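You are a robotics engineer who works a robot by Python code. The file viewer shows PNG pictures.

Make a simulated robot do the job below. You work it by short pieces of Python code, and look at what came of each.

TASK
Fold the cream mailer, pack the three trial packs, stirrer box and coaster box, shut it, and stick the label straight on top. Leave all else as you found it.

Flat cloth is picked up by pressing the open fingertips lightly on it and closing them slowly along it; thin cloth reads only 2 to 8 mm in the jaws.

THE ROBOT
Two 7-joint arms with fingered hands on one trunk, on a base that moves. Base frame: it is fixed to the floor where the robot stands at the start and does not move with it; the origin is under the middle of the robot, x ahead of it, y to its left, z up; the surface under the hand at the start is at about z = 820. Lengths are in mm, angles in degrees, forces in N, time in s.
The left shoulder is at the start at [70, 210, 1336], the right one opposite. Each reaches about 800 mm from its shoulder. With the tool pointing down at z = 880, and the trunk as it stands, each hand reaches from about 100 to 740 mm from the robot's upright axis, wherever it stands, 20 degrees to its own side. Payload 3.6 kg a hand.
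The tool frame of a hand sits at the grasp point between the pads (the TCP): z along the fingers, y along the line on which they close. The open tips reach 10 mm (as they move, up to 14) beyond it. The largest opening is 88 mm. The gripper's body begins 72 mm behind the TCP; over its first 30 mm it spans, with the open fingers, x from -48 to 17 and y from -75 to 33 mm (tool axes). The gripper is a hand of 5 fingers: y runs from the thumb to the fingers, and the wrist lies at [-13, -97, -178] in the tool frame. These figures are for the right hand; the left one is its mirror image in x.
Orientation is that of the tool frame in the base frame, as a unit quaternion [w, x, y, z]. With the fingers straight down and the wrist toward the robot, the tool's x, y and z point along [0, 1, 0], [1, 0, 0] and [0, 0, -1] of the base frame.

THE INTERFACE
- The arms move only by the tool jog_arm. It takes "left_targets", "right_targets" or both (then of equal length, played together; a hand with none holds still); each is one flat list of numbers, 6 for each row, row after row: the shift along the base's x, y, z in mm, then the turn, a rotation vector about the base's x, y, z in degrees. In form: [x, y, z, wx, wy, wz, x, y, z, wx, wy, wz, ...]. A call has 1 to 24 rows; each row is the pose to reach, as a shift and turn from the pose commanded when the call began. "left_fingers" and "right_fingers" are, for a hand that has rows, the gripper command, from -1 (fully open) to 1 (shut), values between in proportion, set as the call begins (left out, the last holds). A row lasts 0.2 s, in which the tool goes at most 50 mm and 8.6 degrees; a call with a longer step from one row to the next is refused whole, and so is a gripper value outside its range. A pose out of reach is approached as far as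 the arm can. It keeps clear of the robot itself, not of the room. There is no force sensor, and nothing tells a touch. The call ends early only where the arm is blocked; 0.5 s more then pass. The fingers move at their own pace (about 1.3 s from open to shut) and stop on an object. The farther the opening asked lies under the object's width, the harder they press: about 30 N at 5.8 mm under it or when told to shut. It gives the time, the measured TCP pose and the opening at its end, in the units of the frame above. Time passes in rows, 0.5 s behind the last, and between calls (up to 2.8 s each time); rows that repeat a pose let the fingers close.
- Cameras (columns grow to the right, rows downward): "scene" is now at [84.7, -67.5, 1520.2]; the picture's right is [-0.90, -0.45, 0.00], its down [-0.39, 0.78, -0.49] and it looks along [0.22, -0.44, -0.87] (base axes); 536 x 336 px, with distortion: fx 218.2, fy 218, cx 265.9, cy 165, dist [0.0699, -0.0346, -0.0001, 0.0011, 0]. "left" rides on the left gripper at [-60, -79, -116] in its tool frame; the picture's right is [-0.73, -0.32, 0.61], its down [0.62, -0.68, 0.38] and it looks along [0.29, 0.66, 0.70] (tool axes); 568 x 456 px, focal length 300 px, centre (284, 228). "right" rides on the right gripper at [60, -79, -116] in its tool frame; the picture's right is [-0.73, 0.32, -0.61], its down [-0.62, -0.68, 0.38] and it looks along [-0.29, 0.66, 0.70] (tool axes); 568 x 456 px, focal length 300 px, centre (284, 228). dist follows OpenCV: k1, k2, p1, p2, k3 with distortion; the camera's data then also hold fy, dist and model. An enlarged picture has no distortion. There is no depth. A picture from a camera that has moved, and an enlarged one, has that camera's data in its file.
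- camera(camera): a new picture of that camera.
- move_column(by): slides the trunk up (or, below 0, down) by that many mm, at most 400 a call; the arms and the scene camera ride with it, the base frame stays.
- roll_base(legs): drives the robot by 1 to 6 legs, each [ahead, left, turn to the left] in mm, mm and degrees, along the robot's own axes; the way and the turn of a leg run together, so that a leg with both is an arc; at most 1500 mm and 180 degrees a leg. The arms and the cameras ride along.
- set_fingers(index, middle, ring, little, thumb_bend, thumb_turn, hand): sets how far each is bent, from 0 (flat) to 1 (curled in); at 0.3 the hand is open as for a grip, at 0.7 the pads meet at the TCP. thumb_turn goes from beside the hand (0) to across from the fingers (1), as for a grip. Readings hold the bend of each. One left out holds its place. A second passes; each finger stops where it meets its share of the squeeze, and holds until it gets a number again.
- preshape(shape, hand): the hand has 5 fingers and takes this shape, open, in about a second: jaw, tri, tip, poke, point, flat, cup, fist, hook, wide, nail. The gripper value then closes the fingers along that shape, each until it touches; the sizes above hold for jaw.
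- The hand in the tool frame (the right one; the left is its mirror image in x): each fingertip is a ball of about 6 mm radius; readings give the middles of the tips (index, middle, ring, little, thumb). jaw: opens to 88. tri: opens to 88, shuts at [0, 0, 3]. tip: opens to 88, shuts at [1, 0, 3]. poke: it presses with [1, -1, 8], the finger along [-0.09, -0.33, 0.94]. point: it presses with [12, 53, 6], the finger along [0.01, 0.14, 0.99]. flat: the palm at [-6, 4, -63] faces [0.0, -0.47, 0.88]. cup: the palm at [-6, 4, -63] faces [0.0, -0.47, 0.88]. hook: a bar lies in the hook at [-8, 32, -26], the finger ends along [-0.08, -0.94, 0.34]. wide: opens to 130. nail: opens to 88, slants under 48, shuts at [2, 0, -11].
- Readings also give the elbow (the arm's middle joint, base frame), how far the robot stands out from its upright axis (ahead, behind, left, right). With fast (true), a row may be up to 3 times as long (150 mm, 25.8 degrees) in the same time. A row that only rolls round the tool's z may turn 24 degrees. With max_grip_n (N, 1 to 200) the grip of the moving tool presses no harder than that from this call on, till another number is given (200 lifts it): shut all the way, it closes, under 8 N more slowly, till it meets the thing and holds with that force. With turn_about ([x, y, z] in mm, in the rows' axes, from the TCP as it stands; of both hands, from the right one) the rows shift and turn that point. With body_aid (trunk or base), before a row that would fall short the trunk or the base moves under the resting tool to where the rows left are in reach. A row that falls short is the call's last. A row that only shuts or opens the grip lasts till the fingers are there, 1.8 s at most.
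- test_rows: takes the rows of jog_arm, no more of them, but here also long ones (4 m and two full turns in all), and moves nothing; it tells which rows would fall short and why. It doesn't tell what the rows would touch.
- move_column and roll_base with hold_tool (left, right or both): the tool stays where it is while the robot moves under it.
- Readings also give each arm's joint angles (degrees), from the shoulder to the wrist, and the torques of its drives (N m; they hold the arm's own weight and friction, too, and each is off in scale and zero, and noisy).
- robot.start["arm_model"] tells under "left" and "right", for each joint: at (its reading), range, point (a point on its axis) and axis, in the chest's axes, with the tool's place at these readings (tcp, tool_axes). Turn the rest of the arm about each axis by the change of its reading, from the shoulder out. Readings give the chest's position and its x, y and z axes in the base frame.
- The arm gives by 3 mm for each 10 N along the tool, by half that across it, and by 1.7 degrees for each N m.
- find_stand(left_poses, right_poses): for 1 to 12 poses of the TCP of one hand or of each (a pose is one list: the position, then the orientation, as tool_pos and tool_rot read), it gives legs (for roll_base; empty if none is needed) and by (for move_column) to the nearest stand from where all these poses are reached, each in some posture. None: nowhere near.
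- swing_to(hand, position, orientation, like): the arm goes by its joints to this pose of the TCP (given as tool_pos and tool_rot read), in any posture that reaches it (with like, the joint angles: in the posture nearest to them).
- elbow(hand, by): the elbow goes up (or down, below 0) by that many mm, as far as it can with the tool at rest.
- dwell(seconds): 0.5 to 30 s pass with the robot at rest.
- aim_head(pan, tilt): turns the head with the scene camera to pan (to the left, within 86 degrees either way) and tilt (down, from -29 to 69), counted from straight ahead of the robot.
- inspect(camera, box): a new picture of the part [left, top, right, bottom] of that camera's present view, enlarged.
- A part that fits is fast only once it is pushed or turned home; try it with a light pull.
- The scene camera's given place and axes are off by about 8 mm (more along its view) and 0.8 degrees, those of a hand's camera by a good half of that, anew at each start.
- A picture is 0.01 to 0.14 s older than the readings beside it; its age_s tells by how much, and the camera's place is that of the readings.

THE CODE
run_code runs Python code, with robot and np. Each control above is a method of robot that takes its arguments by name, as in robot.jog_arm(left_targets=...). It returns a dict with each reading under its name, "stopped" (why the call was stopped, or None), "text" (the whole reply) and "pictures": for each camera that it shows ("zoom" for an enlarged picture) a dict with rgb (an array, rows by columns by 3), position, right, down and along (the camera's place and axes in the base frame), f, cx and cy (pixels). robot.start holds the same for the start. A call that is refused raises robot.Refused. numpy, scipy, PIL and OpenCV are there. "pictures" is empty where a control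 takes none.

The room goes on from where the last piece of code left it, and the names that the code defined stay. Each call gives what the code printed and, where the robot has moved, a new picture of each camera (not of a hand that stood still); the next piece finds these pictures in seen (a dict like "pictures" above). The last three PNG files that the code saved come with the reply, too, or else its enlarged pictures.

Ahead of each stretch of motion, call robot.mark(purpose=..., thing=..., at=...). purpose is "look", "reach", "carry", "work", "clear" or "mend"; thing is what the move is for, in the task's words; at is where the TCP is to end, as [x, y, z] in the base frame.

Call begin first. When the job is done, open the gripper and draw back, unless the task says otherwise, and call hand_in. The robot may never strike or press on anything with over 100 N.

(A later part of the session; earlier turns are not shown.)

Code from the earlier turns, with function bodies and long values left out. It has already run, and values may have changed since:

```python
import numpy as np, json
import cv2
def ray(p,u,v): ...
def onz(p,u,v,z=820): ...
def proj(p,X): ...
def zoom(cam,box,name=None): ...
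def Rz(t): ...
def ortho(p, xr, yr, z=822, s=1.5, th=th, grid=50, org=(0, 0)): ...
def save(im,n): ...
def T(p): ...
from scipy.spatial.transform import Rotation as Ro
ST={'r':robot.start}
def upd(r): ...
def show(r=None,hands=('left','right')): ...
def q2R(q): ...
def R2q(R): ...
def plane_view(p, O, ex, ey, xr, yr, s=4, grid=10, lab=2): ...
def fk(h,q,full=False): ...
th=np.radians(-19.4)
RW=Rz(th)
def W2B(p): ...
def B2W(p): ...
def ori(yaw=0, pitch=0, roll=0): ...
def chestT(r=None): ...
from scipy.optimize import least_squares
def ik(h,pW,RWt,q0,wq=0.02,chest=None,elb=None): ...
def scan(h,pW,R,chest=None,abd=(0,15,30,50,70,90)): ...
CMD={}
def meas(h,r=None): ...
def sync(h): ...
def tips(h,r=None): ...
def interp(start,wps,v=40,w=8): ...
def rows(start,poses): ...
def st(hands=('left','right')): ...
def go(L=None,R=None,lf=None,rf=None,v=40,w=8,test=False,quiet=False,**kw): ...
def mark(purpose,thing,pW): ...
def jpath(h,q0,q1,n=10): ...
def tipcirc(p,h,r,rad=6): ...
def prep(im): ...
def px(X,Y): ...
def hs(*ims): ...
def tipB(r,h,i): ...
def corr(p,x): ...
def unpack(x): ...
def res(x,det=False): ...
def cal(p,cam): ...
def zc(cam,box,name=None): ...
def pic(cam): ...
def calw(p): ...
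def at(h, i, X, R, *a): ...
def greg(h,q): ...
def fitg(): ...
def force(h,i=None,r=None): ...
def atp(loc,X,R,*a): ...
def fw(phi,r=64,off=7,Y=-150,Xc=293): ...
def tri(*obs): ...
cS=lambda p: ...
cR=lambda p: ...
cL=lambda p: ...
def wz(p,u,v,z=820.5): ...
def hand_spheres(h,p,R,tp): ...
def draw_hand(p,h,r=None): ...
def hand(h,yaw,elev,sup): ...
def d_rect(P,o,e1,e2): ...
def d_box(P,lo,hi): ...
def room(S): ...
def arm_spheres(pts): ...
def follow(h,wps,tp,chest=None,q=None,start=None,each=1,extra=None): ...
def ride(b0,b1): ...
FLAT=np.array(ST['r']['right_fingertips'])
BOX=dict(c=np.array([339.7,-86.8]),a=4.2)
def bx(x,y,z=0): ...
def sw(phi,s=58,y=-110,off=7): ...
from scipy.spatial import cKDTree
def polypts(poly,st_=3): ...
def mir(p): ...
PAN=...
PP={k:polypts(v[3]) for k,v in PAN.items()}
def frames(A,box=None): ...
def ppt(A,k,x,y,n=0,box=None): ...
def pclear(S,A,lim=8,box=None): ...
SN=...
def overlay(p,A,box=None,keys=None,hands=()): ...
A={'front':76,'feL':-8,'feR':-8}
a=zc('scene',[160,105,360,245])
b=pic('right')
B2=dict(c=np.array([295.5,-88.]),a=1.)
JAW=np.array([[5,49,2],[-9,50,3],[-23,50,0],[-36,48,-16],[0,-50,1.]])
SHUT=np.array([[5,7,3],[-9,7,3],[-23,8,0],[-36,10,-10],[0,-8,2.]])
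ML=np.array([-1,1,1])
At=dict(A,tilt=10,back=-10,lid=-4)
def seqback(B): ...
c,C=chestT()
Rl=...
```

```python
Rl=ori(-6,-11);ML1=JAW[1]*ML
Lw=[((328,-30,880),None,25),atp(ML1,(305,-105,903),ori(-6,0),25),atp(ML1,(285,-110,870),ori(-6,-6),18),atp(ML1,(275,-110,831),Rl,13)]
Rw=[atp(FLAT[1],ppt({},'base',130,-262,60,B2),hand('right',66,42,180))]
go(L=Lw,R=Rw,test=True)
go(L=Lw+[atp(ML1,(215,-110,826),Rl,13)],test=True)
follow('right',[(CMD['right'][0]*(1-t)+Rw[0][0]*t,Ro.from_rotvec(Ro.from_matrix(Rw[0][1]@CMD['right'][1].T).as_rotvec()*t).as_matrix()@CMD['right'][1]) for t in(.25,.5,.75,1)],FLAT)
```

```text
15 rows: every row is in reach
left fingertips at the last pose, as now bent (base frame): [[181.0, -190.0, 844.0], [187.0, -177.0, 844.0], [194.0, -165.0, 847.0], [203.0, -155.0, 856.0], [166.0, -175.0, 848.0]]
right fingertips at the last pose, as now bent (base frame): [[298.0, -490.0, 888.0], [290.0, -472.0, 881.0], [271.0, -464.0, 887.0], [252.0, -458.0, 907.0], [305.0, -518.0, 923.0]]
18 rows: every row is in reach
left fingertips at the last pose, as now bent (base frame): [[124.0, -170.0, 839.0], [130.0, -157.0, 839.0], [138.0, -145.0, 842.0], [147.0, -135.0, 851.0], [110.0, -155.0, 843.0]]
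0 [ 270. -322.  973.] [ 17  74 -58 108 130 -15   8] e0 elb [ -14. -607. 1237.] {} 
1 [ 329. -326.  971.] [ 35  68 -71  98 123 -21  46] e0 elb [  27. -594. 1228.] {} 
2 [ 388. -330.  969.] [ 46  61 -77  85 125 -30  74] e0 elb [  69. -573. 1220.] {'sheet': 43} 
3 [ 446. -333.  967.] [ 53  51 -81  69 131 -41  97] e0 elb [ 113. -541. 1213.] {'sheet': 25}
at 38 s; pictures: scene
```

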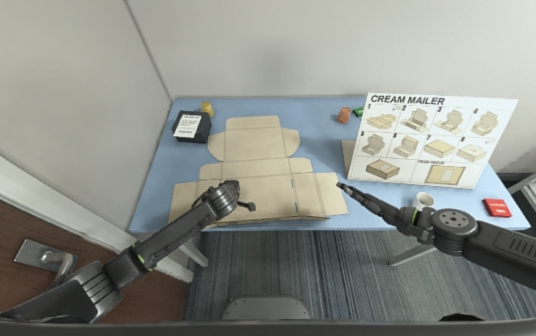

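```python
Lw=[((330,-30,913),None,28),atp(ML1,(305,-105,910),ori(-6,0),28),atp(ML1,(285,-110,870),ori(-6,-6),22),atp(ML1,(275,-110,831),Rl,14)]
mark('reach','cream mailer',Lw[-1][0])
go(L=Lw,R=Rw,lf=-1)
print(tips('left').round(1))
mark('work','cream mailer',atp(ML1,(215,-110,830.5),Rl)[0])
go(L=[atp(ML1,(215,-110,830.5),Rl,10)])
print(tips('left').round(1),tips('right').round(1))
p=zc('scene',[150,115,365,260],'b11')
save(ortho(p,(130,740),(-440,260),z=822.5,s=1.6,th=th),'o1.png')
```

```text
t 42.0 stopped None
left W [ 227.2 -114.7  849.1] off [ 1.4 -0.9  5.6] [-0.3  0.4  0.2] w 82.7 jaw q [ -2   6 -44 104 -12 -78  39] elb [ -41.  109. 1027.]
right W [ 446.2 -334.6  966.8] off [-0.3 -1.3 -0.2] [-0.  -0.2  0. ] w 80.5 flat q [ 53  52 -81  71 130 -40  97] elb [ 112. -548. 1216.]
[[ 275.5 -124.9  837.2]
 [ 276.1 -110.8  835.9]
 [ 278.5  -96.8  839.3]
 [ 280.4  -84.4  854.7]
 [ 176.7 -109.7  858. ]]
t 44.0 stopped None
left W [ 166.7 -113.5  849.6] off [0.8 0.4 6.6] [-0.3  0.4  0.2] w 80.1 jaw q [-10   9 -47 111 -19 -78  42] elb [ -90.  125. 1030.]
right W [ 446.2 -334.8  966.6] off [-0.2 -1.5 -0.4] [-0.  -0.2  0. ] w 80.5 flat q [ 53  52 -81  71 130 -40  97] elb [ 112. -548. 1216.]
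[[ 214.1 -122.9  837.9]
 [ 215.5 -109.6  836.4]
 [ 218.   -95.5  839.8]
 [ 219.8  -83.1  855.2]
 [ 116.2 -108.4  858.5]] [[ 444.2 -364.   887.3]
 [ 430.1 -349.2  881. ]
 [ 410.  -348.3  886.3]
 [ 389.6 -349.2  906.9]
 [ 459.3 -387.2  923.2]]
at 44 s; pictures: scene, right, left, o1.png
```

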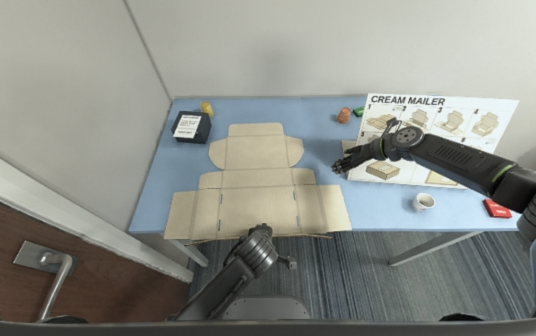

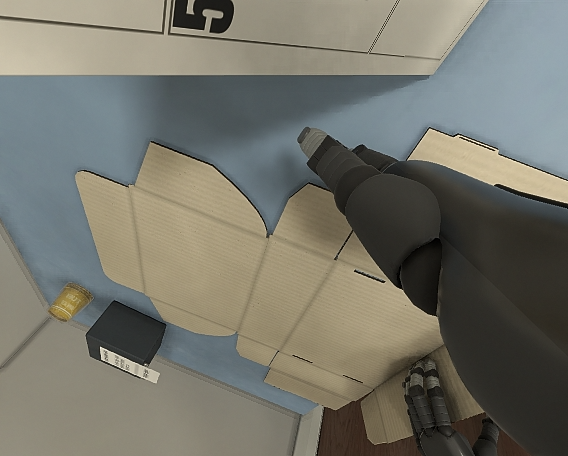

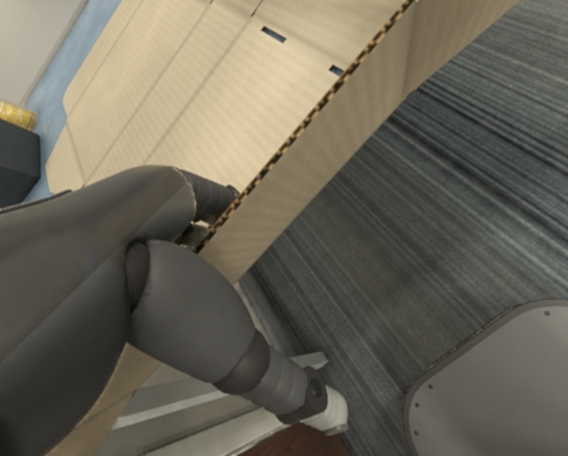

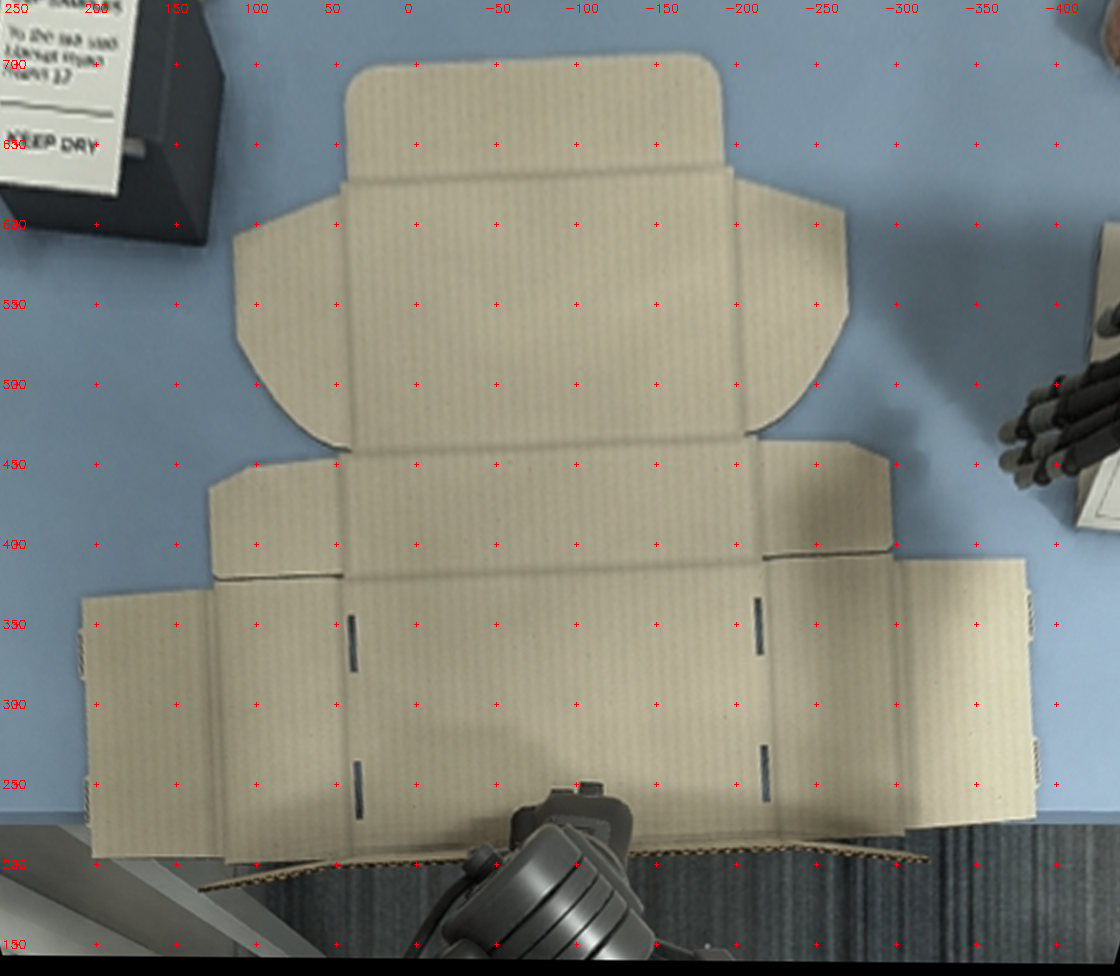

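```python
sync('left');sync('right')
BOX=dict(c=np.array([297.6,-89.]),a=2.4)
mark('work','cream mailer',CMD['left'][0]+[0,0,-15.5])
go(L=[(CMD['left'][0]+[0.5,0,-7],None,4),(CMD['left'][0]+[0.5,0,-15.5],None,2.2)],R=[atp(FLAT[1],ppt({},'base',135,-236,9),hand('right',66,42,180),10)])
print(tips('left').round(1),tips('right').round(1),force('left',1))
At=dict(A,tilt=11,back=-8,lid=-4)
a=zc('scene',[160,105,380,260]);b=pic('right')
save(hs(overlay(a,At),overlay(b,At)),'a.png')
```

```text
t 47.0 stopped None
left W [ 168.  -114.1  835. ] off [ 0.9 -0.6  0.9] [ 0.3 -0.8  0.3] w 79.6 jaw q [-10   9 -48 108 -19 -76  44] elb [ -90.  125. 1031.]
right W [ 458.1 -304.5  915.2] off [-0.7  0.2 -0.8] [ 0.  -0.1  0.4] w 80.5 flat q [ 49  42 -79  59 131 -40  92] elb [ 132. -508. 1177.]
[[ 215.8 -123.6  823.6]
 [ 216.  -109.4  823.4]
 [ 219.4  -95.8  826. ]
 [ 220.9  -83.5  841.5]
 [ 117.4 -109.3  843.2]] [[ 456.2 -333.8  835.9]
 [ 442.  -319.1  829.6]
 [ 421.9 -318.2  834.9]
 [ 401.5 -319.3  855.5]
 [ 471.4 -356.9  871.7]] (array([-1.7, -3.2, -2. ]), array([-1.6, -1.6,  3.7,  1.1,  1.3, -0. , -1.2]))
at 47 s; pictures: scene, right, left, a.png
```

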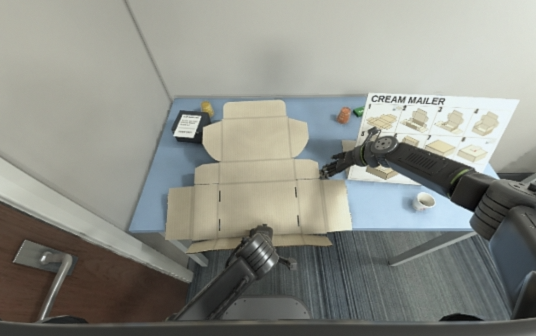

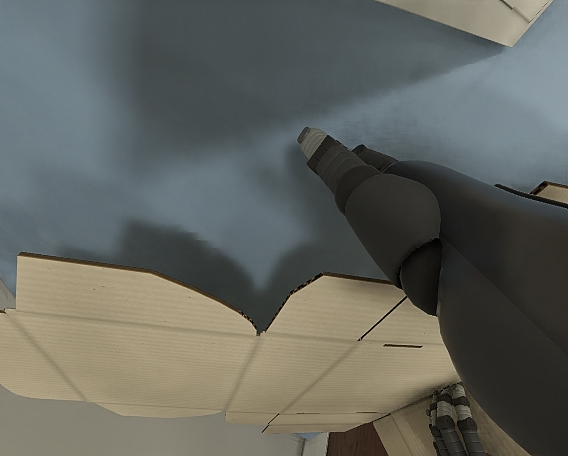

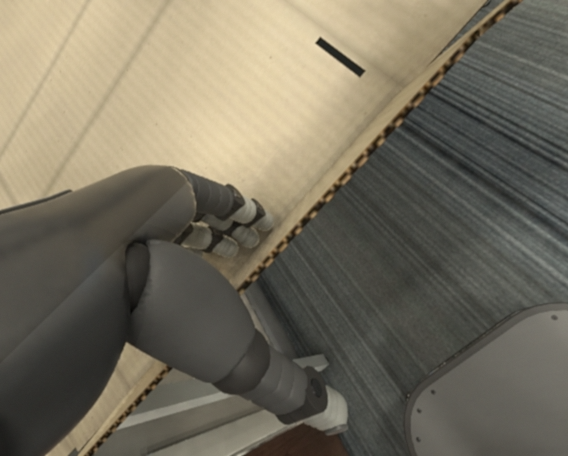

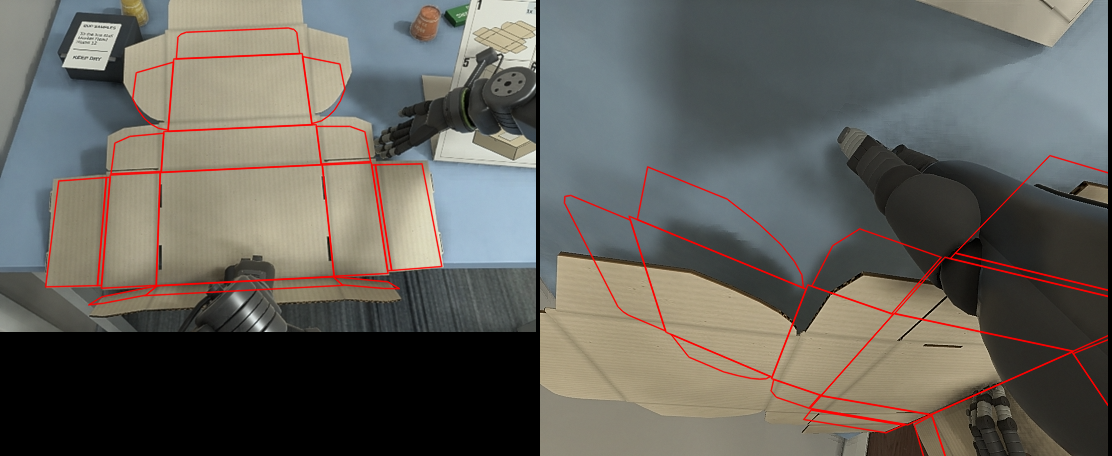

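```python
def fitpts(obs,A0,free,box=None,fitbox=True):
    box=dict(box or BOX)
    def un(x):
        A_=dict(A0);A_.update({k:float(v) for k,v in zip(free,x[3:])});return A_,dict(c=x[:2].copy(),a=float(x[2]))
    def f(x):
        A_,b_=un(x);e=[]
        for p,k,(px_,py_),uv in obs:
            X=W2B(ppt(A_,k,px_,py_,0.8,b_));e+=list((proj(p,X)[0]-uv)*((X-p['position'])@p['along'])/p['f'])
        return np.r_[e,(x-x0)*np.r_[[.02 if fitbox else 50]*3,[.01]*len(free)]]
    x0=np.r_[box['c'],box['a'],[A0.get(k,0) for k in free]];s=least_squares(f,x0)
    A_,b_=un(s.x);print('fit',{k:round(A_[k],1) for k in free},b_['c'].round(1),round(b_['a'],1),'res',np.abs(s.fun[:2*len(obs)]).reshape(-1,2).max(1).round(1));return A_,b_
obs=[(b,'lid',(167,-123),(260,333)),(b,'wingR',(302,-191),(18,254)),(b,'wingR',(240,-191),(155,273)),(b,'beR',(146,-211),(323,274)),(b,'beR',(89,-130),(358,340)),(b,'base',(46,-127),(403,346)),
(a,'wingL',(302,191),(124,46)),(a,'wingR',(302,-191),(349,39)),(a,'inL',(81,294),(54,180)),(a,'inR',(81,-294),(435,160)),(a,'base',(46,127),(160,196)),(a,'base',(-46,127),(159,257)),(a,'base',(-46,-127),(330,248)),(a,'base',(46,-127),(325,187))]
At,Bt=fitpts(obs,dict(A,tilt=18),['tilt','back','lid'])
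S=hand_spheres('right',*meas('right'),FLAT);print(pclear(S,At,box=Bt,lim=15))
for tgt,yw,el in(((440,-260,831),72,36),((440,-225,831),76,32),((440,-205,831),76,28),((440,-205,831),80,28),((440,-205,845),76,26),((445,-205,838),76,30)):
    follow('right',[atp(FLAT[1],tgt,hand('right',yw,el,180))],FLAT,extra=lambda k,S:pclear(S,At,box=Bt,lim=10))
```

```text
fit {'tilt': 20.4, 'back': -6.6, 'lid': 4.2} [296.7 -92.3] 2.4 res [0.2 2.5 1.7 1.4 2.5 1.8 2.8 2.6 2.9 9.3 2.4 3.8 0.4 0.4]
{'inR': (7, 'li_p')}
0 [ 452. -253.  918.] [ 47  36 -75  55 135 -44  84] e0 elb [ 140. -479. 1161.] {'table': 4, 'sheet': 24} {'beR': (-5, 'li_p'), 'outR': (4, 'li_p'), 'spR': (8, 'li_p'), 'inR': (9, 'li_p')}
0 [ 450. -223.  919.] [ 46  31 -73  49 137 -49  78] e0 elb [ 148. -454. 1150.] {'table': 4, 'sheet': 39} {'beR': (-12, 'palm'), 'outR': (7, 'li_p')}
0 [ 448. -209.  919.] [ 44  28 -70  46 139 -51  73] e0 elb [ 147. -442. 1141.] {'table': 4} {'beR': (-13, 'palm'), 'outR': (6, 'li_p')}
0 [ 449. -208.  919.] [ 46  25 -70  39 139 -57  70] e0 elb [ 159. -425. 1144.] {'table': 4, 'sheet': 43} {'beR': (-12, 'palm'), 'outR': (10, 'li_p')}
0 [ 448. -212.  933.] [ 44  30 -69  49 140 -51  74] e0 elb [ 143. -451. 1143.] {'table': 18, 'sheet': 44} {'back': (7, 'li_d'), 'beR': (-9, 'ix_p'), 'outR': (7, 'li_p')}
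0 [ 454. -206.  926.] [ 46  29 -72  49 138 -49  77] e0 elb [ 151. -446. 1148.] {'table': 12} {'beR': (-10, 'mi_p'), 'wingR': (8, 'th_d')}
at 47 s; pictures: none, as the robot has not moved
```

```python
for tgt,yw,el in(((440,-205,830),72,20),((445,-205,830),72,18),((445,-205,830),68,18),((450,-205,830),74,20),((445,-200,830),70,16)):
    follow('right',[atp(FLAT[1],tgt,hand('right',yw,el,180))],FLAT,extra=lambda k,S:pclear(S,At,box=Bt,lim=10))
Rin=hand('right',72,20,180)
Rw=[atp(FLAT[1],(443,-290,830),hand('right',70,32,180),12),atp(FLAT[1],(445,-255,830),hand('right',72,23,180),14),atp(FLAT[1],(445,-205,830),Rin,14)]
follow('right',Rw,FLAT,extra=lambda k,S:pclear(S,At,box=Bt,lim=10))
go(R=Rw,test=True)
```

```text
0 [ 444. -221.  917.] [ 39  27 -62  42 146 -54  65] e0 elb [ 132. -436. 1123.] {'table': 4, 'sheet': 27} {'beR': (-14, 'palm'), 'outR': (0, 'li_p')}
0 [ 449. -224.  916.] [ 40  24 -61  36 147 -58  61] e0 elb [ 139. -422. 1122.] {'table': 4, 'sheet': 20} {'beR': (-13, 'palm'), 'outR': (3, 'palm')}
0 [ 447. -224.  916.] [ 36  27 -59  44 148 -51  63] e0 elb [ 122. -438. 1116.] {'table': 4, 'sheet': 25} {'beR': (-14, 'palm'), 'outR': (-1, 'palm'), 'spR': (10, 'palm')}
0 [ 455. -221.  917.] [ 43  22 -63  31 146 -61  62] e0 elb [ 151. -411. 1129.] {'table': 4, 'sheet': 23} {'beR': (-13, 'palm')}
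0 [ 447. -222.  916.] [ 38  24 -59  37 149 -57  60] e0 elb [ 132. -423. 1116.] {'table': 4, 'sheet': 22} {'beR': (-14, 'palm'), 'outR': (-1, 'palm'), 'spR': (8, 'palm')}
0 [ 453. -289.  918.] [ 44  37 -70  49 140 -50  76] e0 elb [ 131. -481. 1154.] {'table': 4, 'sheet': 13} {'inR': (7, 'li_p')}
1 [ 451. -266.  917.] [ 42  29 -64  37 146 -59  65] e0 elb [ 138. -447. 1135.] {'table': 4, 'sheet': 3} {'beR': (0, 'palm'), 'outR': (7, 'li_p'), 'spR': (8, 'li_p'), 'inR': (7, 'li_p')}
2 [ 449. -221.  917.] [ 40  26 -63  39 146 -55  64] e0 elb [ 138. -430. 1124.] {'table': 4, 'sheet': 25} {'beR': (-15, 'palm'), 'outR': (5, 'li_p')}
8 rows: every row is in reach
right fingertips at the last pose, as now bent (base frame): [[361.0, -360.0, 834.0], [352.0, -341.0, 830.0], [332.0, -336.0, 833.0], [307.0, -337.0, 848.0], [363.0, -396.0, 861.0]]
at 49 s; pictures: scene
```

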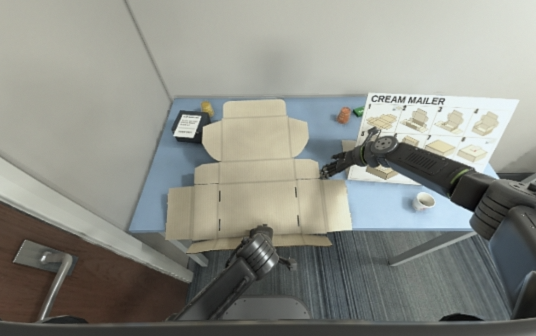

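```python
Rw=[atp(FLAT[1],(442,-290,830),hand('right',69,38,180),12),atp(FLAT[1],(443,-262,830),hand('right',70,34,180),12)]
mark('reach','back wall of the mailer',Rw[-1][0])
go(R=Rw,quiet=True)
mark('reach','cream mailer',(266,-92,880))
p0=CMD['left'][0]
go(L=[(p0+[0,0,14],None,4),(p0+[3,0,45],ori(-6,-6),16),(p0+[25,5,78],ori(-5,3),20),((262,-95,912),ori(-3,10),30)])
print(tips('left').round(1),tips('right').round(1))
a=zc('scene',[160,105,380,260]);b=pic('right')
save(hs(overlay(a,dict(A,tilt=10)),overlay(b,dict(A,tilt=10))),'a.png')
```

```text
t 54.0 stopped None
left W [265.1 -94.9 912.5] off [3.1 0.1 0.5] [0.1 0.1 0.1] w 80.3 jaw q [ -4  11 -46 115 -29 -70  47] elb [ -57.  139. 1029.]
right W [ 454.7 -257.7  917. ] off [ 0.5  0.2 -0.5] [ 0.1  0.1 -0.1] w 80.5 flat q [ 46  37 -75  56 138 -42  82] elb [ 136. -485. 1159.]
[[ 314.1 -102.4  918.8]
 [ 315.4  -87.9  918.2]
 [ 315.6  -74.4  921.5]
 [ 311.1  -61.7  936.1]
 [ 216.4  -92.8  902.2]] [[ 458.1 -276.3  834.6]
 [ 443.3 -261.7  829.5]
 [ 423.1 -262.7  833.8]
 [ 401.1 -267.6  851.1]
 [ 473.2 -303.   867.9]]
at 54 s; pictures: scene, right, left, a.png
```

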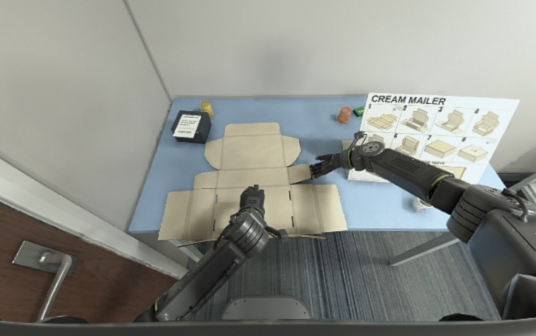

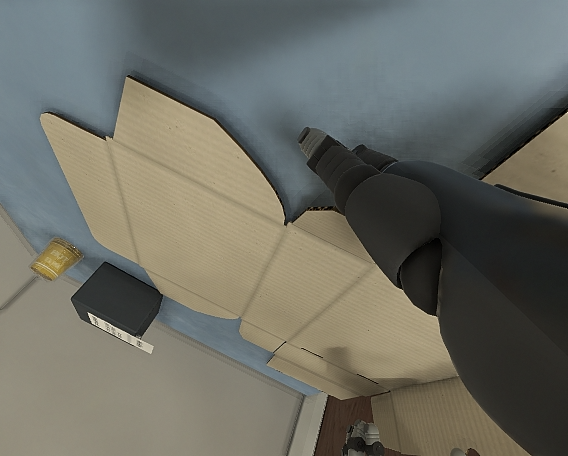

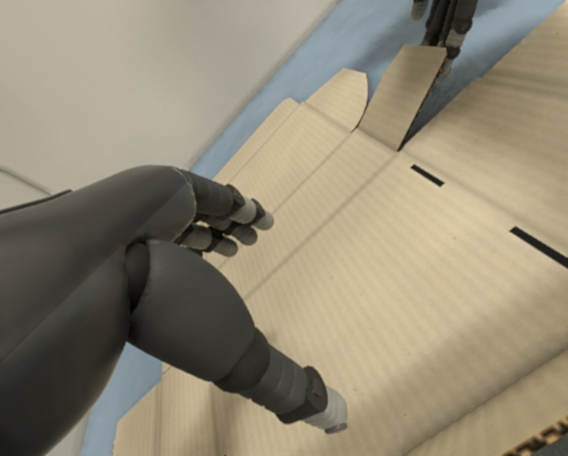

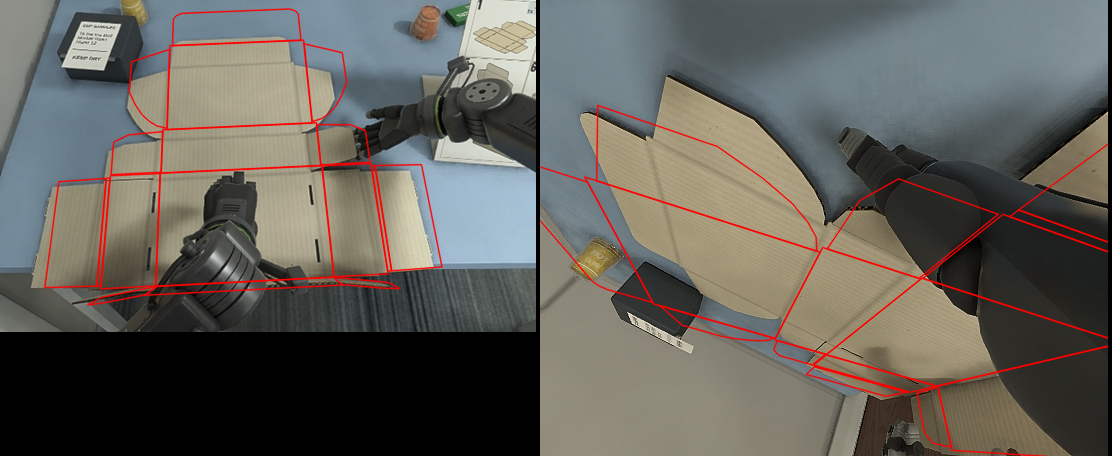

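```python
l=cal(seen['left'],'left')
obs=[(a,'base',(46,127),(153,202)),(a,'base',(-46,127),(149,259)),(a,'base',(-46,-127),(317,250)),(a,'base',(46,-127),(311,194)),(a,'inR',(81,-294),(414,171)),(a,'inL',(81,294),(53,185)),
(l,'base',(46,-127),(428,175)),(l,'beR',(89,-211),(446,47)),(l,'beR',(89,-130),(399,150)),(b,'wingR',(302,-191),(128,76)),(b,'lid',(167,-123),(286,224))]
A1,BOX=fitpts(obs,dict(A,beR=40),['beR','back','tilt'])
save(hs(overlay(a,A1),overlay(l,A1)),'a.png')
print(pclear(hand_spheres('right',*meas('right'),FLAT),A1,lim=10))
```

```text
fit {'beR': 30.5, 'back': -2.1, 'tilt': 2.3} [295.3 -75.2] 1.9 res [2.7 1.9 1.8 1.8 6.6 1.8 1.7 0.4 1.6 1.9 2.6]
{'beR': (5, 'li_t')}
at 54 s; pictures: a.png
```

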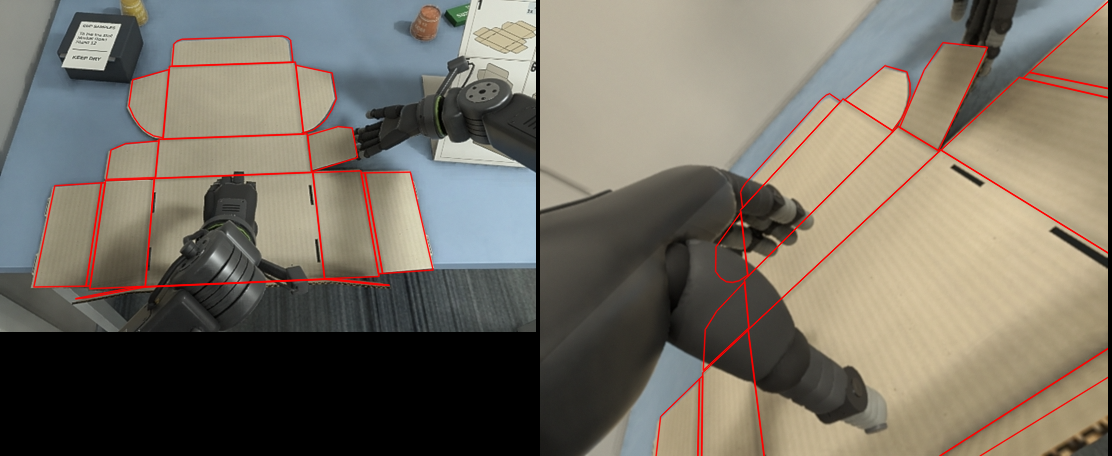

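```python
sync('left')
Hl=bx(-29,-5)
mark('reach','cream mailer',(Hl[0],Hl[1],831))
go(L=[((Hl[0]+6,Hl[1],885),ori(-2,8),7),((Hl[0],Hl[1],842),ori(0,8),14),((Hl[0],Hl[1],822),None,5)],lf=0.9)
print(tips('left').round(1),force('left',0))
seq=[((440,-235,831),72,28,180,dict(A,beR=45)),((439,-212,836),74,22,180,dict(A,back=15,beR=45)),((434,-192,845),76,21,175,dict(A,back=28,beR=35)),((420,-186,861),80,22,150,dict(A,back=52,beR=25))]
Rw=[atp(FLAT[1],s[0],hand('right',*s[1:4]),9) for s in seq]
follow('right',Rw,FLAT,extra=lambda k,S:pclear(S,seq[k][4],lim=3))
mark('work','back wall of the mailer',Rw[-1][0])
go(R=Rw,w=6)
print(tips('right').round(1),force('right',1),force('left',0))
a=zc('scene',[160,85,380,260]);l=pic('left');A1=dict(A,back=55,beR=25)
save(hs(overlay(a,A1),overlay(l,A1)),'a.png')
```

```text
t 57.4 stopped None
left W [260.8 -81.8 832.8] off [-5.7 -0.6 10.8] [-0.2 -0.2 -0.2] w 7.5 jaw q [ -3  13 -47 100 -31 -60  59] elb [ -54.  146. 1029.]
right W [ 451.4 -257.1  917.8] off [-2.7  0.7  0.3] [ 0.1 -0.1  0.1] w 80.5 flat q [ 46  36 -75  55 138 -43  81] elb [ 139. -479. 1158.]
[[269.3 -87.2 830.8]
 [269.4 -72.9 831.3]
 [269.7 -58.5 834.5]
 [270.4 -46.4 843.4]
 [255.  -79.7 831.8]] (array([  4.4,  -2.3, -22.7]), array([-2. , -1.1,  4.7,  1.7,  2.4,  0.5, -2.3]))
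0 [ 448. -239.  919.] [ 43  32 -70  48 142 -49  73] e0 elb [ 134. -457. 1144.] {'table': 4, 'sheet': 23} {'beR': (2, 'li_t')}
1 [ 445. -225.  923.] [ 42  28 -66  41 146 -55  66] e0 elb [ 137. -437. 1134.] {'table': 10, 'sheet': 27} {'beR': (-6, 'li_d')}
2 [ 433. -204.  932.] [ 41  28 -66  46 145 -54  63] e0 elb [ 134. -441. 1132.] {'table': 18} {'back': (-5, 'mi_t'), 'beR': (-8, 'palm')}
3 [ 388. -193.  943.] [ 38  33 -64  59 139 -52  43] e0 elb [ 115. -466. 1132.] {'table': 28} {'back': (-5, 'mi_t'), 'lid': (2, 'ix_t'), 'beR': (-4, 'ix_p')}
t 61.8 stopped None
left W [262.8 -80.4 834.6] off [-3.6  0.8 12.6] [-0.2 -0.3 -0.2] w 6.7 jaw q [ -3  13 -47 100 -31 -60  59] elb [ -55.  147. 1033.]
right W [ 386.9 -193.5  943.1] off [-0.8 -0.2  0.3] [-0.2 -0.2 -0.1] w 80.5 flat q [ 34  33 -56  61 130 -53  47] elb [ 106. -466. 1122.]
[[ 434.8 -195.2  873.5]
 [ 420.6 -189.9  858.8]
 [ 402.2 -195.7  856. ]
 [ 379.4 -211.1  859.3]
 [ 442.4 -219.7  910.8]] (array([ 0.1, -0.3,  1.9]), array([-1.5, -0.6, -0.5, -2.7,  2. , -0.2, -1.4])) (array([  1.7,  -7.1, -27.2]), array([-2.3, -1.4,  3.4,  1. ,  1.3,  0.6, -2.6]))
at 62 s; pictures: scene, right, left, a.png
```

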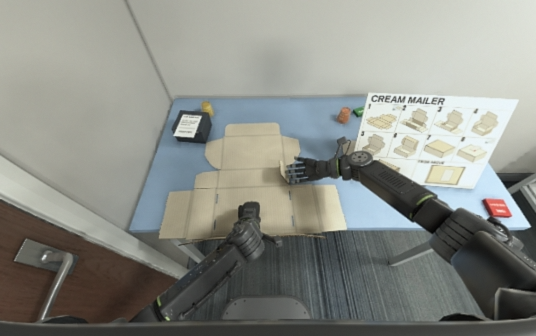

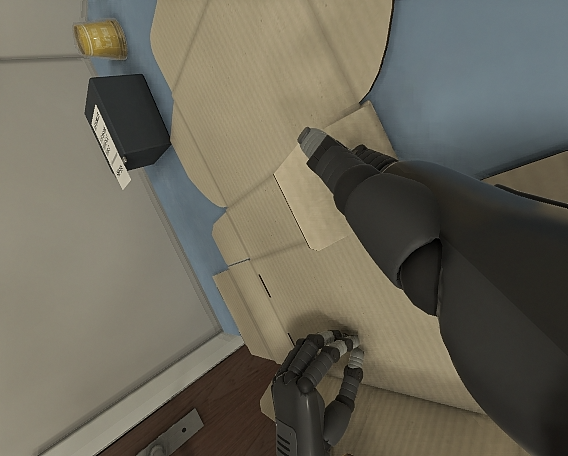

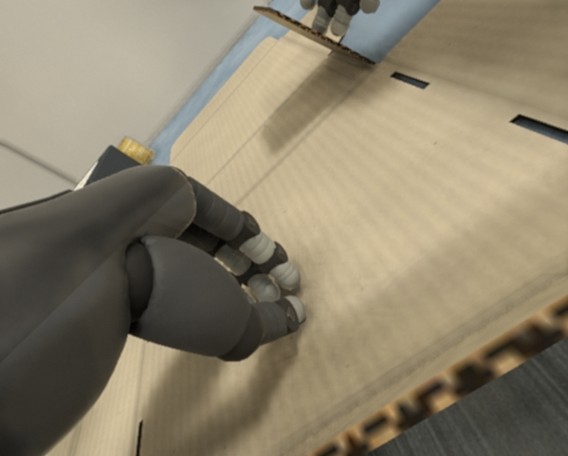

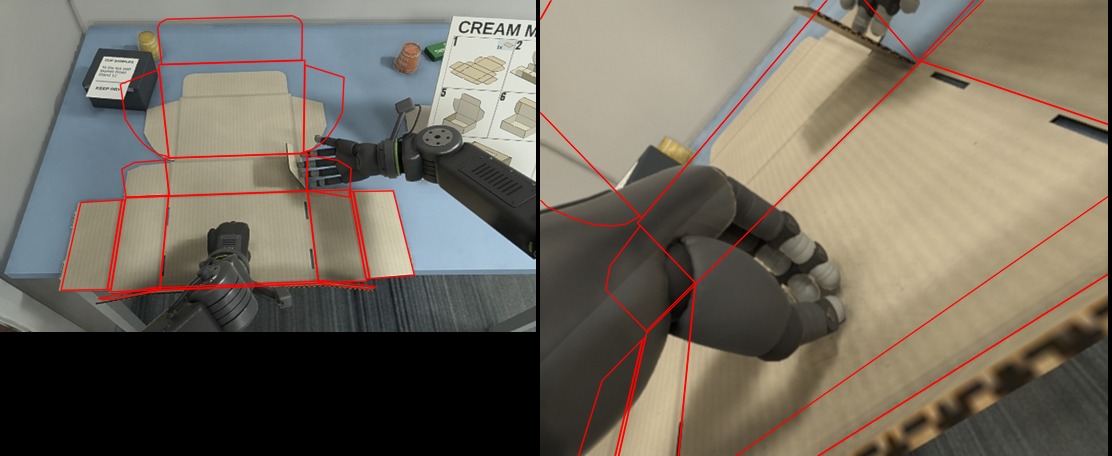

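```python
obs=[(l,'beR',(89,-211),(254,8)),(l,'beR',(89,-130),(374,64)),(l,'base',(46,-127),(410,80)),(b2:=pic('right'),'beR',(89,-211),(316,249)),(b2,'beR',(146,-211),(274,175)),(b2,'lid',(167,-123),(361,102)),(b2,'base',(46,127),(265,286))]
A1,BOX=fitpts(obs,dict(A,beR=110),['beR'])
upd(robot.dwell(seconds=15))
mark('mend','back wall of the mailer',atp(FLAT[1],(425,-262,850),hand('right',72,28,160))[0])
go(R=[atp(FLAT[1],(425,-262,850),hand('right',72,28,160),14)])
a=zc('scene',[230,135,350,215]);l=pic('left');b=pic('right');A1=dict(A,beR=55)
save(hs(overlay(a,A1),overlay(l,A1)),'a.png')
```

```text
fit {'beR': 115.4} [298.1 -73.9] 2.3 res [9.7 0.9 4.1 2.1 1.3 1.5 0.9]
t 78.3 stopped None
left W [262.7 -80.2 831.3] off [-3.8  1.   9.3] [-0.2 -0.4 -0.2] w 5.2 jaw q [ -3  13 -47 100 -31 -60  59] elb [ -55.  148. 1032.]
right W [ 407.7 -258.   937.6] off [0.2 0.5 1.1] [ 0.1 -0.3  0.1] w 80.5 flat q [ 35  40 -59  64 132 -47  60] elb [  99. -501. 1138.]
at 78 s; pictures: scene, right, a.png
```

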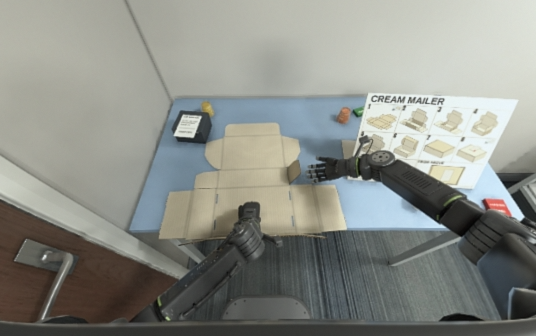

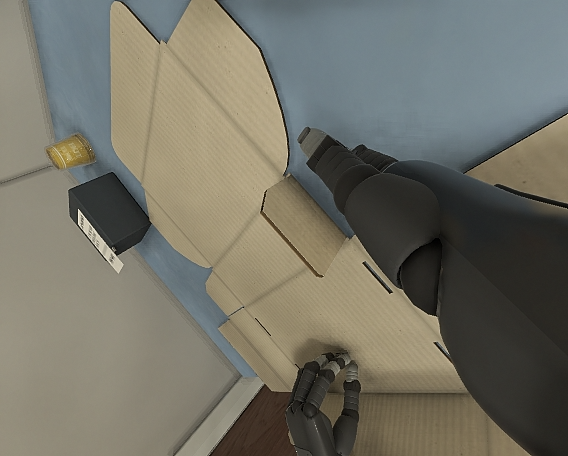

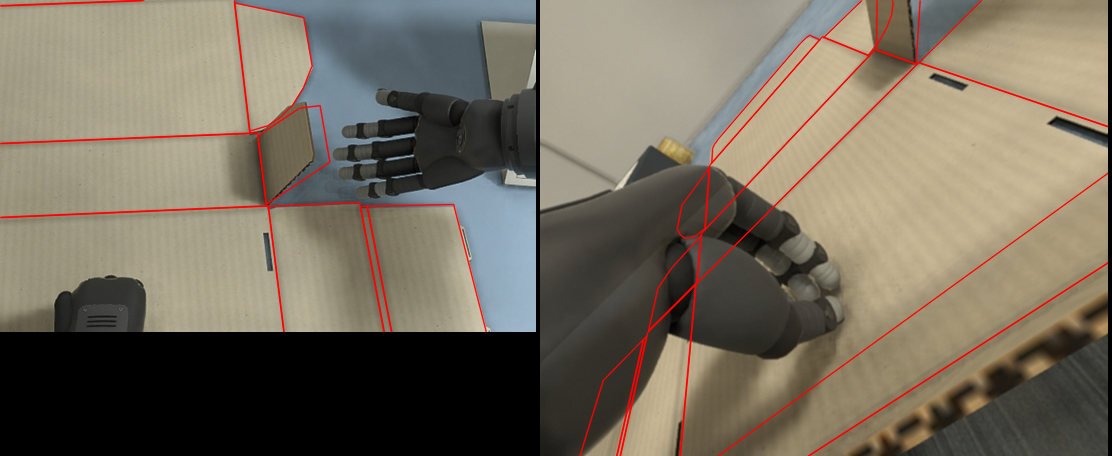

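```python
def earfit():
    a=zc('scene',[275,150,320,190]);b=zc('right',[245,160,365,290]);save(hs(a['rgb'],b['rgb']),'e%d.png'%ST['r']['t']);return a,b
obs=[(b,'beR',(89,-211),(321,277)),(b,'beR',(146,-211),(262,211)),(b,'beR',(158,-187),(267,191)),(b,'lid',(167,-123),(286,175)),(b,'base',(46,127),(263,327)),(b,'base',(46,-127),(377,277)),(a,'beR',(89,-211),(314,161)),(a,'beR',(146,-211),(306,101)),(a,'base',(46,-127),(268,251))]
A1,BOX=fitpts(obs,dict(A,beR=65),['beR'])
e1=earfit()
upd(robot.dwell(seconds=10))
e2=earfit()
```

```text
fit {'beR': 66.0} [297.6 -73.6] 2.1 res [1.6 1.7 0.6 1.3 2.  0.7 2.1 1.2 1.7]
at 88 s; pictures: scene, e78.png, e88.png
```

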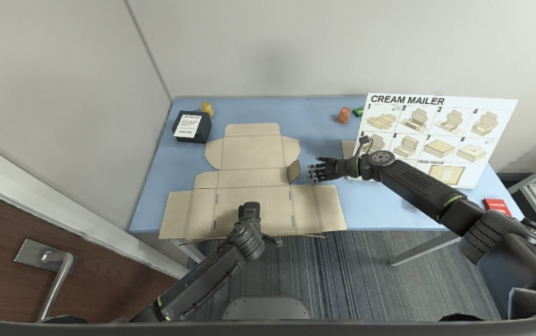

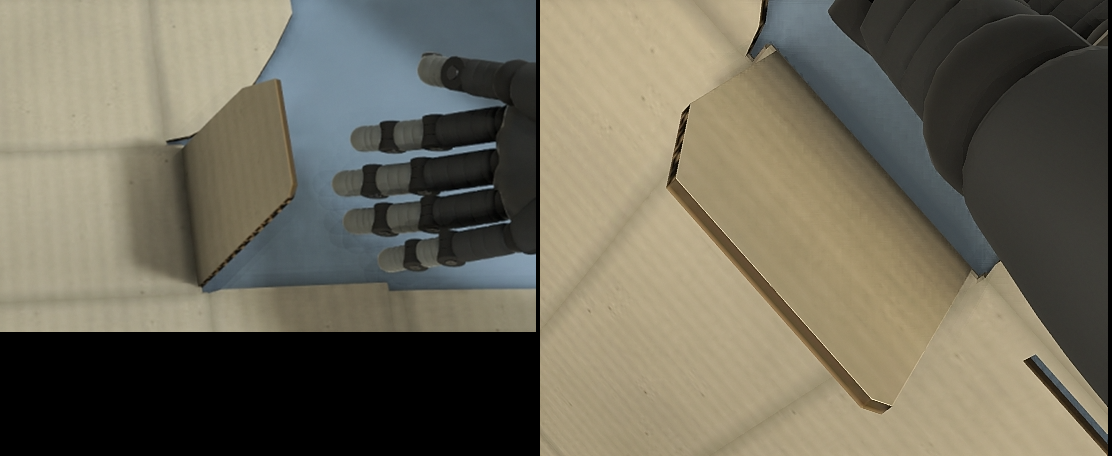

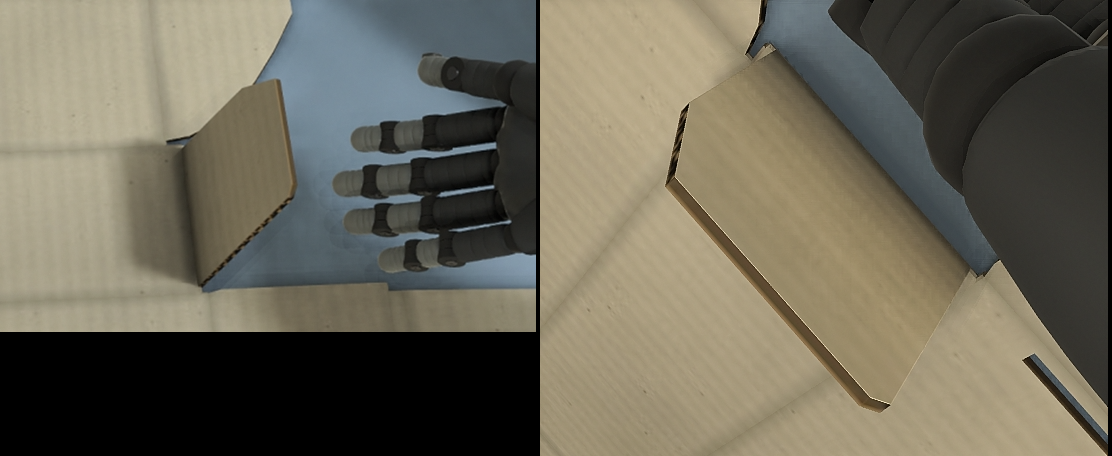

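```python
A['beR']=66
Rl=ori(-6,-11);Y0=-92
Lw=[((268,-82,875),ori(0,8),18),((266,-85,914),ori(-3,8),20),atp(ML1,(268,Y0,912),ori(-5,2),25),atp(ML1,(238,Y0,880),ori(-6,-6),20),atp(ML1,(220,Y0,838),Rl,14)]
mark('mend','back wall of the mailer',Lw[-1][0])
r=upd(robot.set_fingers(thumb_turn=1,thumb_bend=0.3,hand='right'));FL2=np.array(r['right_fingertips']);print(FL2,r['right_bend'])
go(L=Lw[:2],R=[atp(FLAT[1],(445,-255,831),hand('right',73,27,180),10)],lf=0.3,quiet=True)
go(L=[(CMD['left'][0],None)]*2+Lw[2:],lf=-1)
print(tips('left').round(1),tips('right').round(1))
a=zc('scene',[160,105,380,260]);l=pic('left')
save(hs(overlay(a,A),overlay(l,A)),'a.png')
```

```text
[[  9.8  81.3 -20.9]
 [ -9.4  88.8 -16.5]
 [-27.1  81.7 -20.2]
 [-46.3  65.2 -31.5]
 [ 52.  -47.  -11.7]] [0.0, 0.0, 0.0, 0.0, 0.33, 0.54]
t 99.4 stopped None
left W [169.7 -96.3 849.5] off [-1.1 -0.4 -1. ] [-0.3 -0.5 -0.2] w 82.0 jaw q [-10  12 -46 113 -17 -78  42] elb [ -88.  141. 1036.]
right W [ 451.6 -259.6  919.1] off [-1.2  0.9  0.3] [0.2 0.1 0. ] w 118.2 fingers q [ 40  31 -60  45 135 -55  73] elb [ 133. -460. 1135.]
[[ 215.9 -105.4  837.3]
 [ 219.2  -92.8  838. ]
 [ 221.1  -79.   840.2]
 [ 223.   -66.1  856.2]
 [ 119.8  -91.2  857.5]] [[ 459.  -268.1  835.3]
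 [ 442.3 -257.1  828.8]
 [ 423.9 -256.6  835.2]
 [ 401.5 -264.5  849.4]
 [ 449.3 -267.1  968.3]]
at 99 s; pictures: scene, right, left, a.png
```

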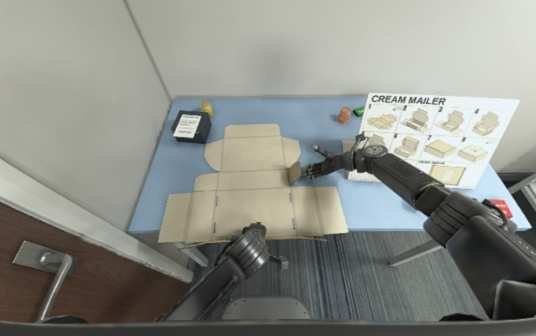

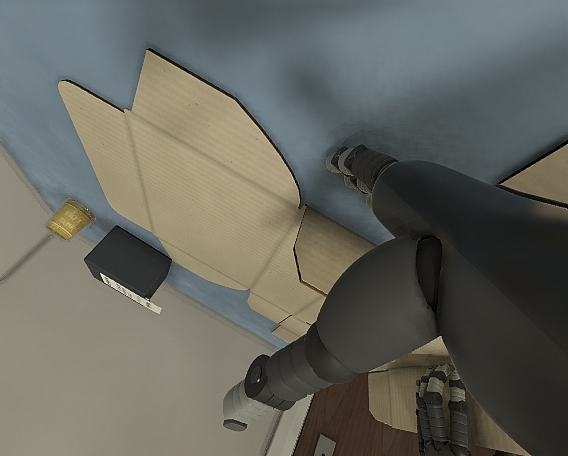

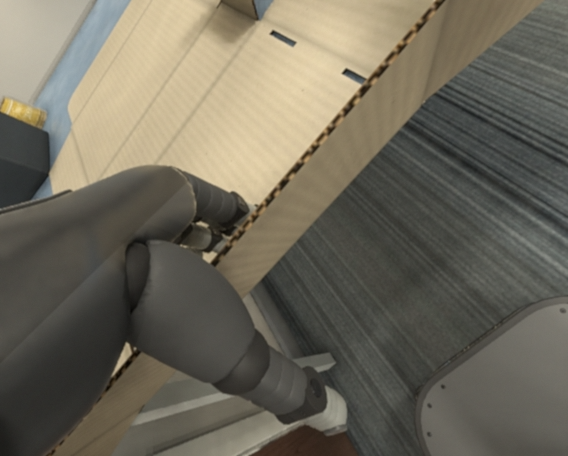

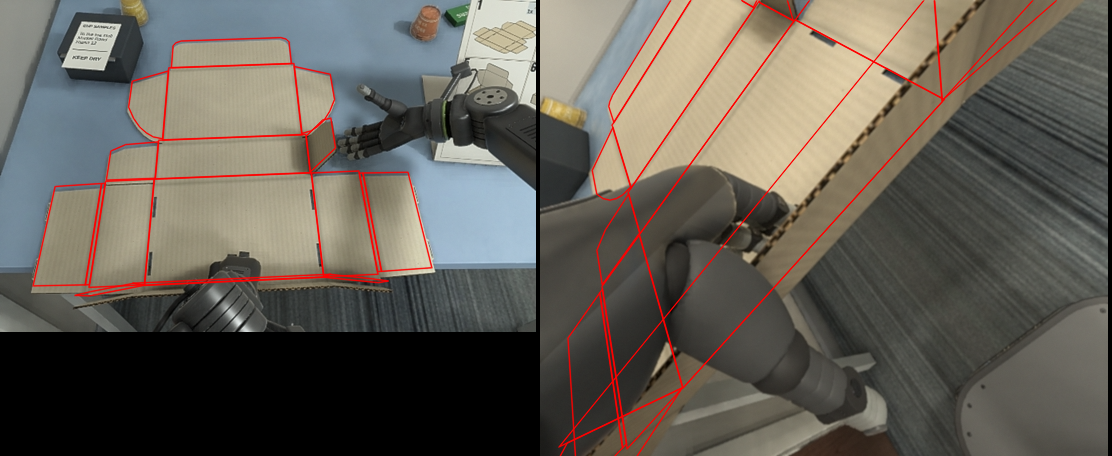

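```python
sync('left');sync('right');FL2=np.array(ST['r']['right_fingertips']);print(FL2)
mark('mend','back wall of the mailer',CMD['left'][0]+[-3,0,-15])
go(L=[(CMD['left'][0]+[-3,0,-8],None,4),(CMD['left'][0]+[-3,0,-14.3],None,2.2)])
print(tips('left').round(1))
a=zc('scene',[160,105,380,260]);b=pic('right');At=dict(A,tilt=16,back=-5);Bt=dict(c=BOX['c']+[-4,0],a=2.1)
save(hs(overlay(a,At,Bt),overlay(b,At,Bt)),'a.png')
```

```text
[[  9.8  81.3 -20.9]
 [ -9.4  88.8 -16.5]
 [-27.1  81.7 -20.2]
 [-46.3  65.2 -31.5]
 [ -0.2 -49.8   1.2]]
t 101.2 stopped None
left W [166.9 -97.5 837.9] off [ 0.1 -1.2  2.7] [-0.  -0.6  0.1] w 81.2 jaw q [-11  12 -47 111 -18 -75  44] elb [ -91.  141. 1032.]
right W [ 451.8 -260.6  919. ] off [ 0.2 -1.  -0.1] [-0.2  0.1  0.1] w 118.2 fingers q [ 40  31 -60  44 135 -55  73] elb [ 134. -458. 1137.]
[[ 213.1 -106.6  826.2]
 [ 215.3  -92.4  826.3]
 [ 218.3  -80.2  829.1]
 [ 220.   -67.3  845.1]
 [ 116.9  -92.5  845.4]]
at 101 s; pictures: scene, left, a.png
```

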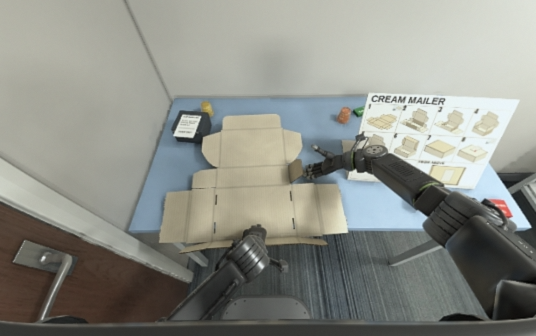

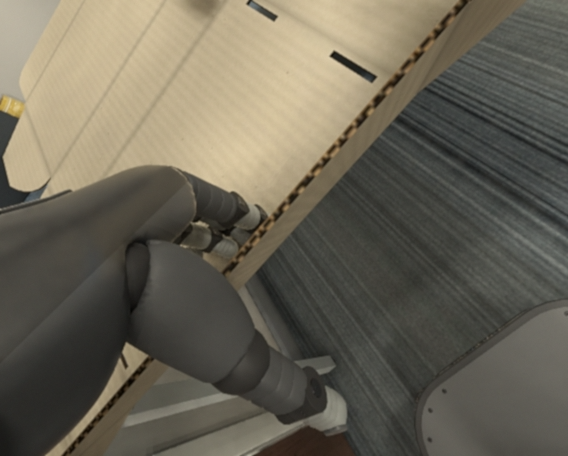

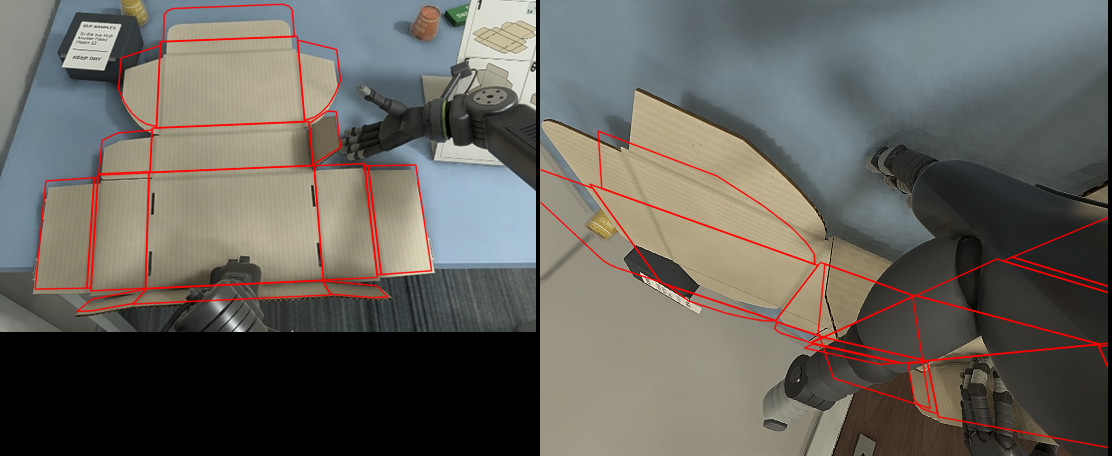

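```python
obs=[(b,'lid',(167,-123),(287,239)),(b,'wingR',(302,-191),(97,90)),(b,'wingR',(240,-191),(200,137)),(a,'base',(46,127),(153,203)),(a,'base',(-46,127),(150,263)),(a,'base',(-46,-127),(319,254)),(a,'base',(46,-127),(313,195)),(a,'inL',(81,294),(46,184)),(a,'inR',(81,-294),(413,170))]
At,Bt=fitpts(obs,dict(A,tilt=10),['tilt','back'])
At2=dict(At,tilt=At['tilt']+5)
Rw=[atp(FL2[1],(442,-255,829),hand('right',73,26,180)),atp(FL2[1],(442,-255,829),hand('right',73,26,180)),atp(FL2[1],(440,-220,829.5),hand('right',75,23,180),12),atp(FL2[1],(438,-181,829.5),hand('right',76,21,180),10)]
follow('right',Rw,FL2,extra=lambda k,S:(pclear(S,At2,box=Bt,lim=8),pclear(S,dict(At,tilt=0,back=24),box=Bt,lim=8)))
```

```text
fit {'tilt': 9.9, 'back': -3.7} [289.6 -75. ] 2.2 res [0.9 2.4 2.1 1.8 2.  0.6 0.7 4.9 1.5]
0 [ 451. -259.  919.] [ 40  30 -59  43 136 -56  71] e0 elb [ 133. -454. 1133.] {'table': 2, 'sheet': 6} ({}, {})
1 [ 451. -259.  919.] [ 40  30 -59  43 136 -56  71] e0 elb [ 133. -454. 1133.] {'table': 2, 'sheet': 6} ({}, {})
2 [ 448. -228.  920.] [ 40  26 -58  41 137 -58  69] e0 elb [ 138. -435. 1127.] {'table': 3, 'sheet': 22} ({}, {})
3 [ 445. -192.  919.] [ 40  23 -58  41 137 -56  68] e0 elb [ 141. -417. 1120.] {'table': 3} ({'back': (4, 'li_d'), 'beR': (1, 'th_p')}, {'back': (-5, 'ri_d'), 'beR': (-7, 'ri_d')})
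at 101 s; pictures: none, as the robot has not moved
```

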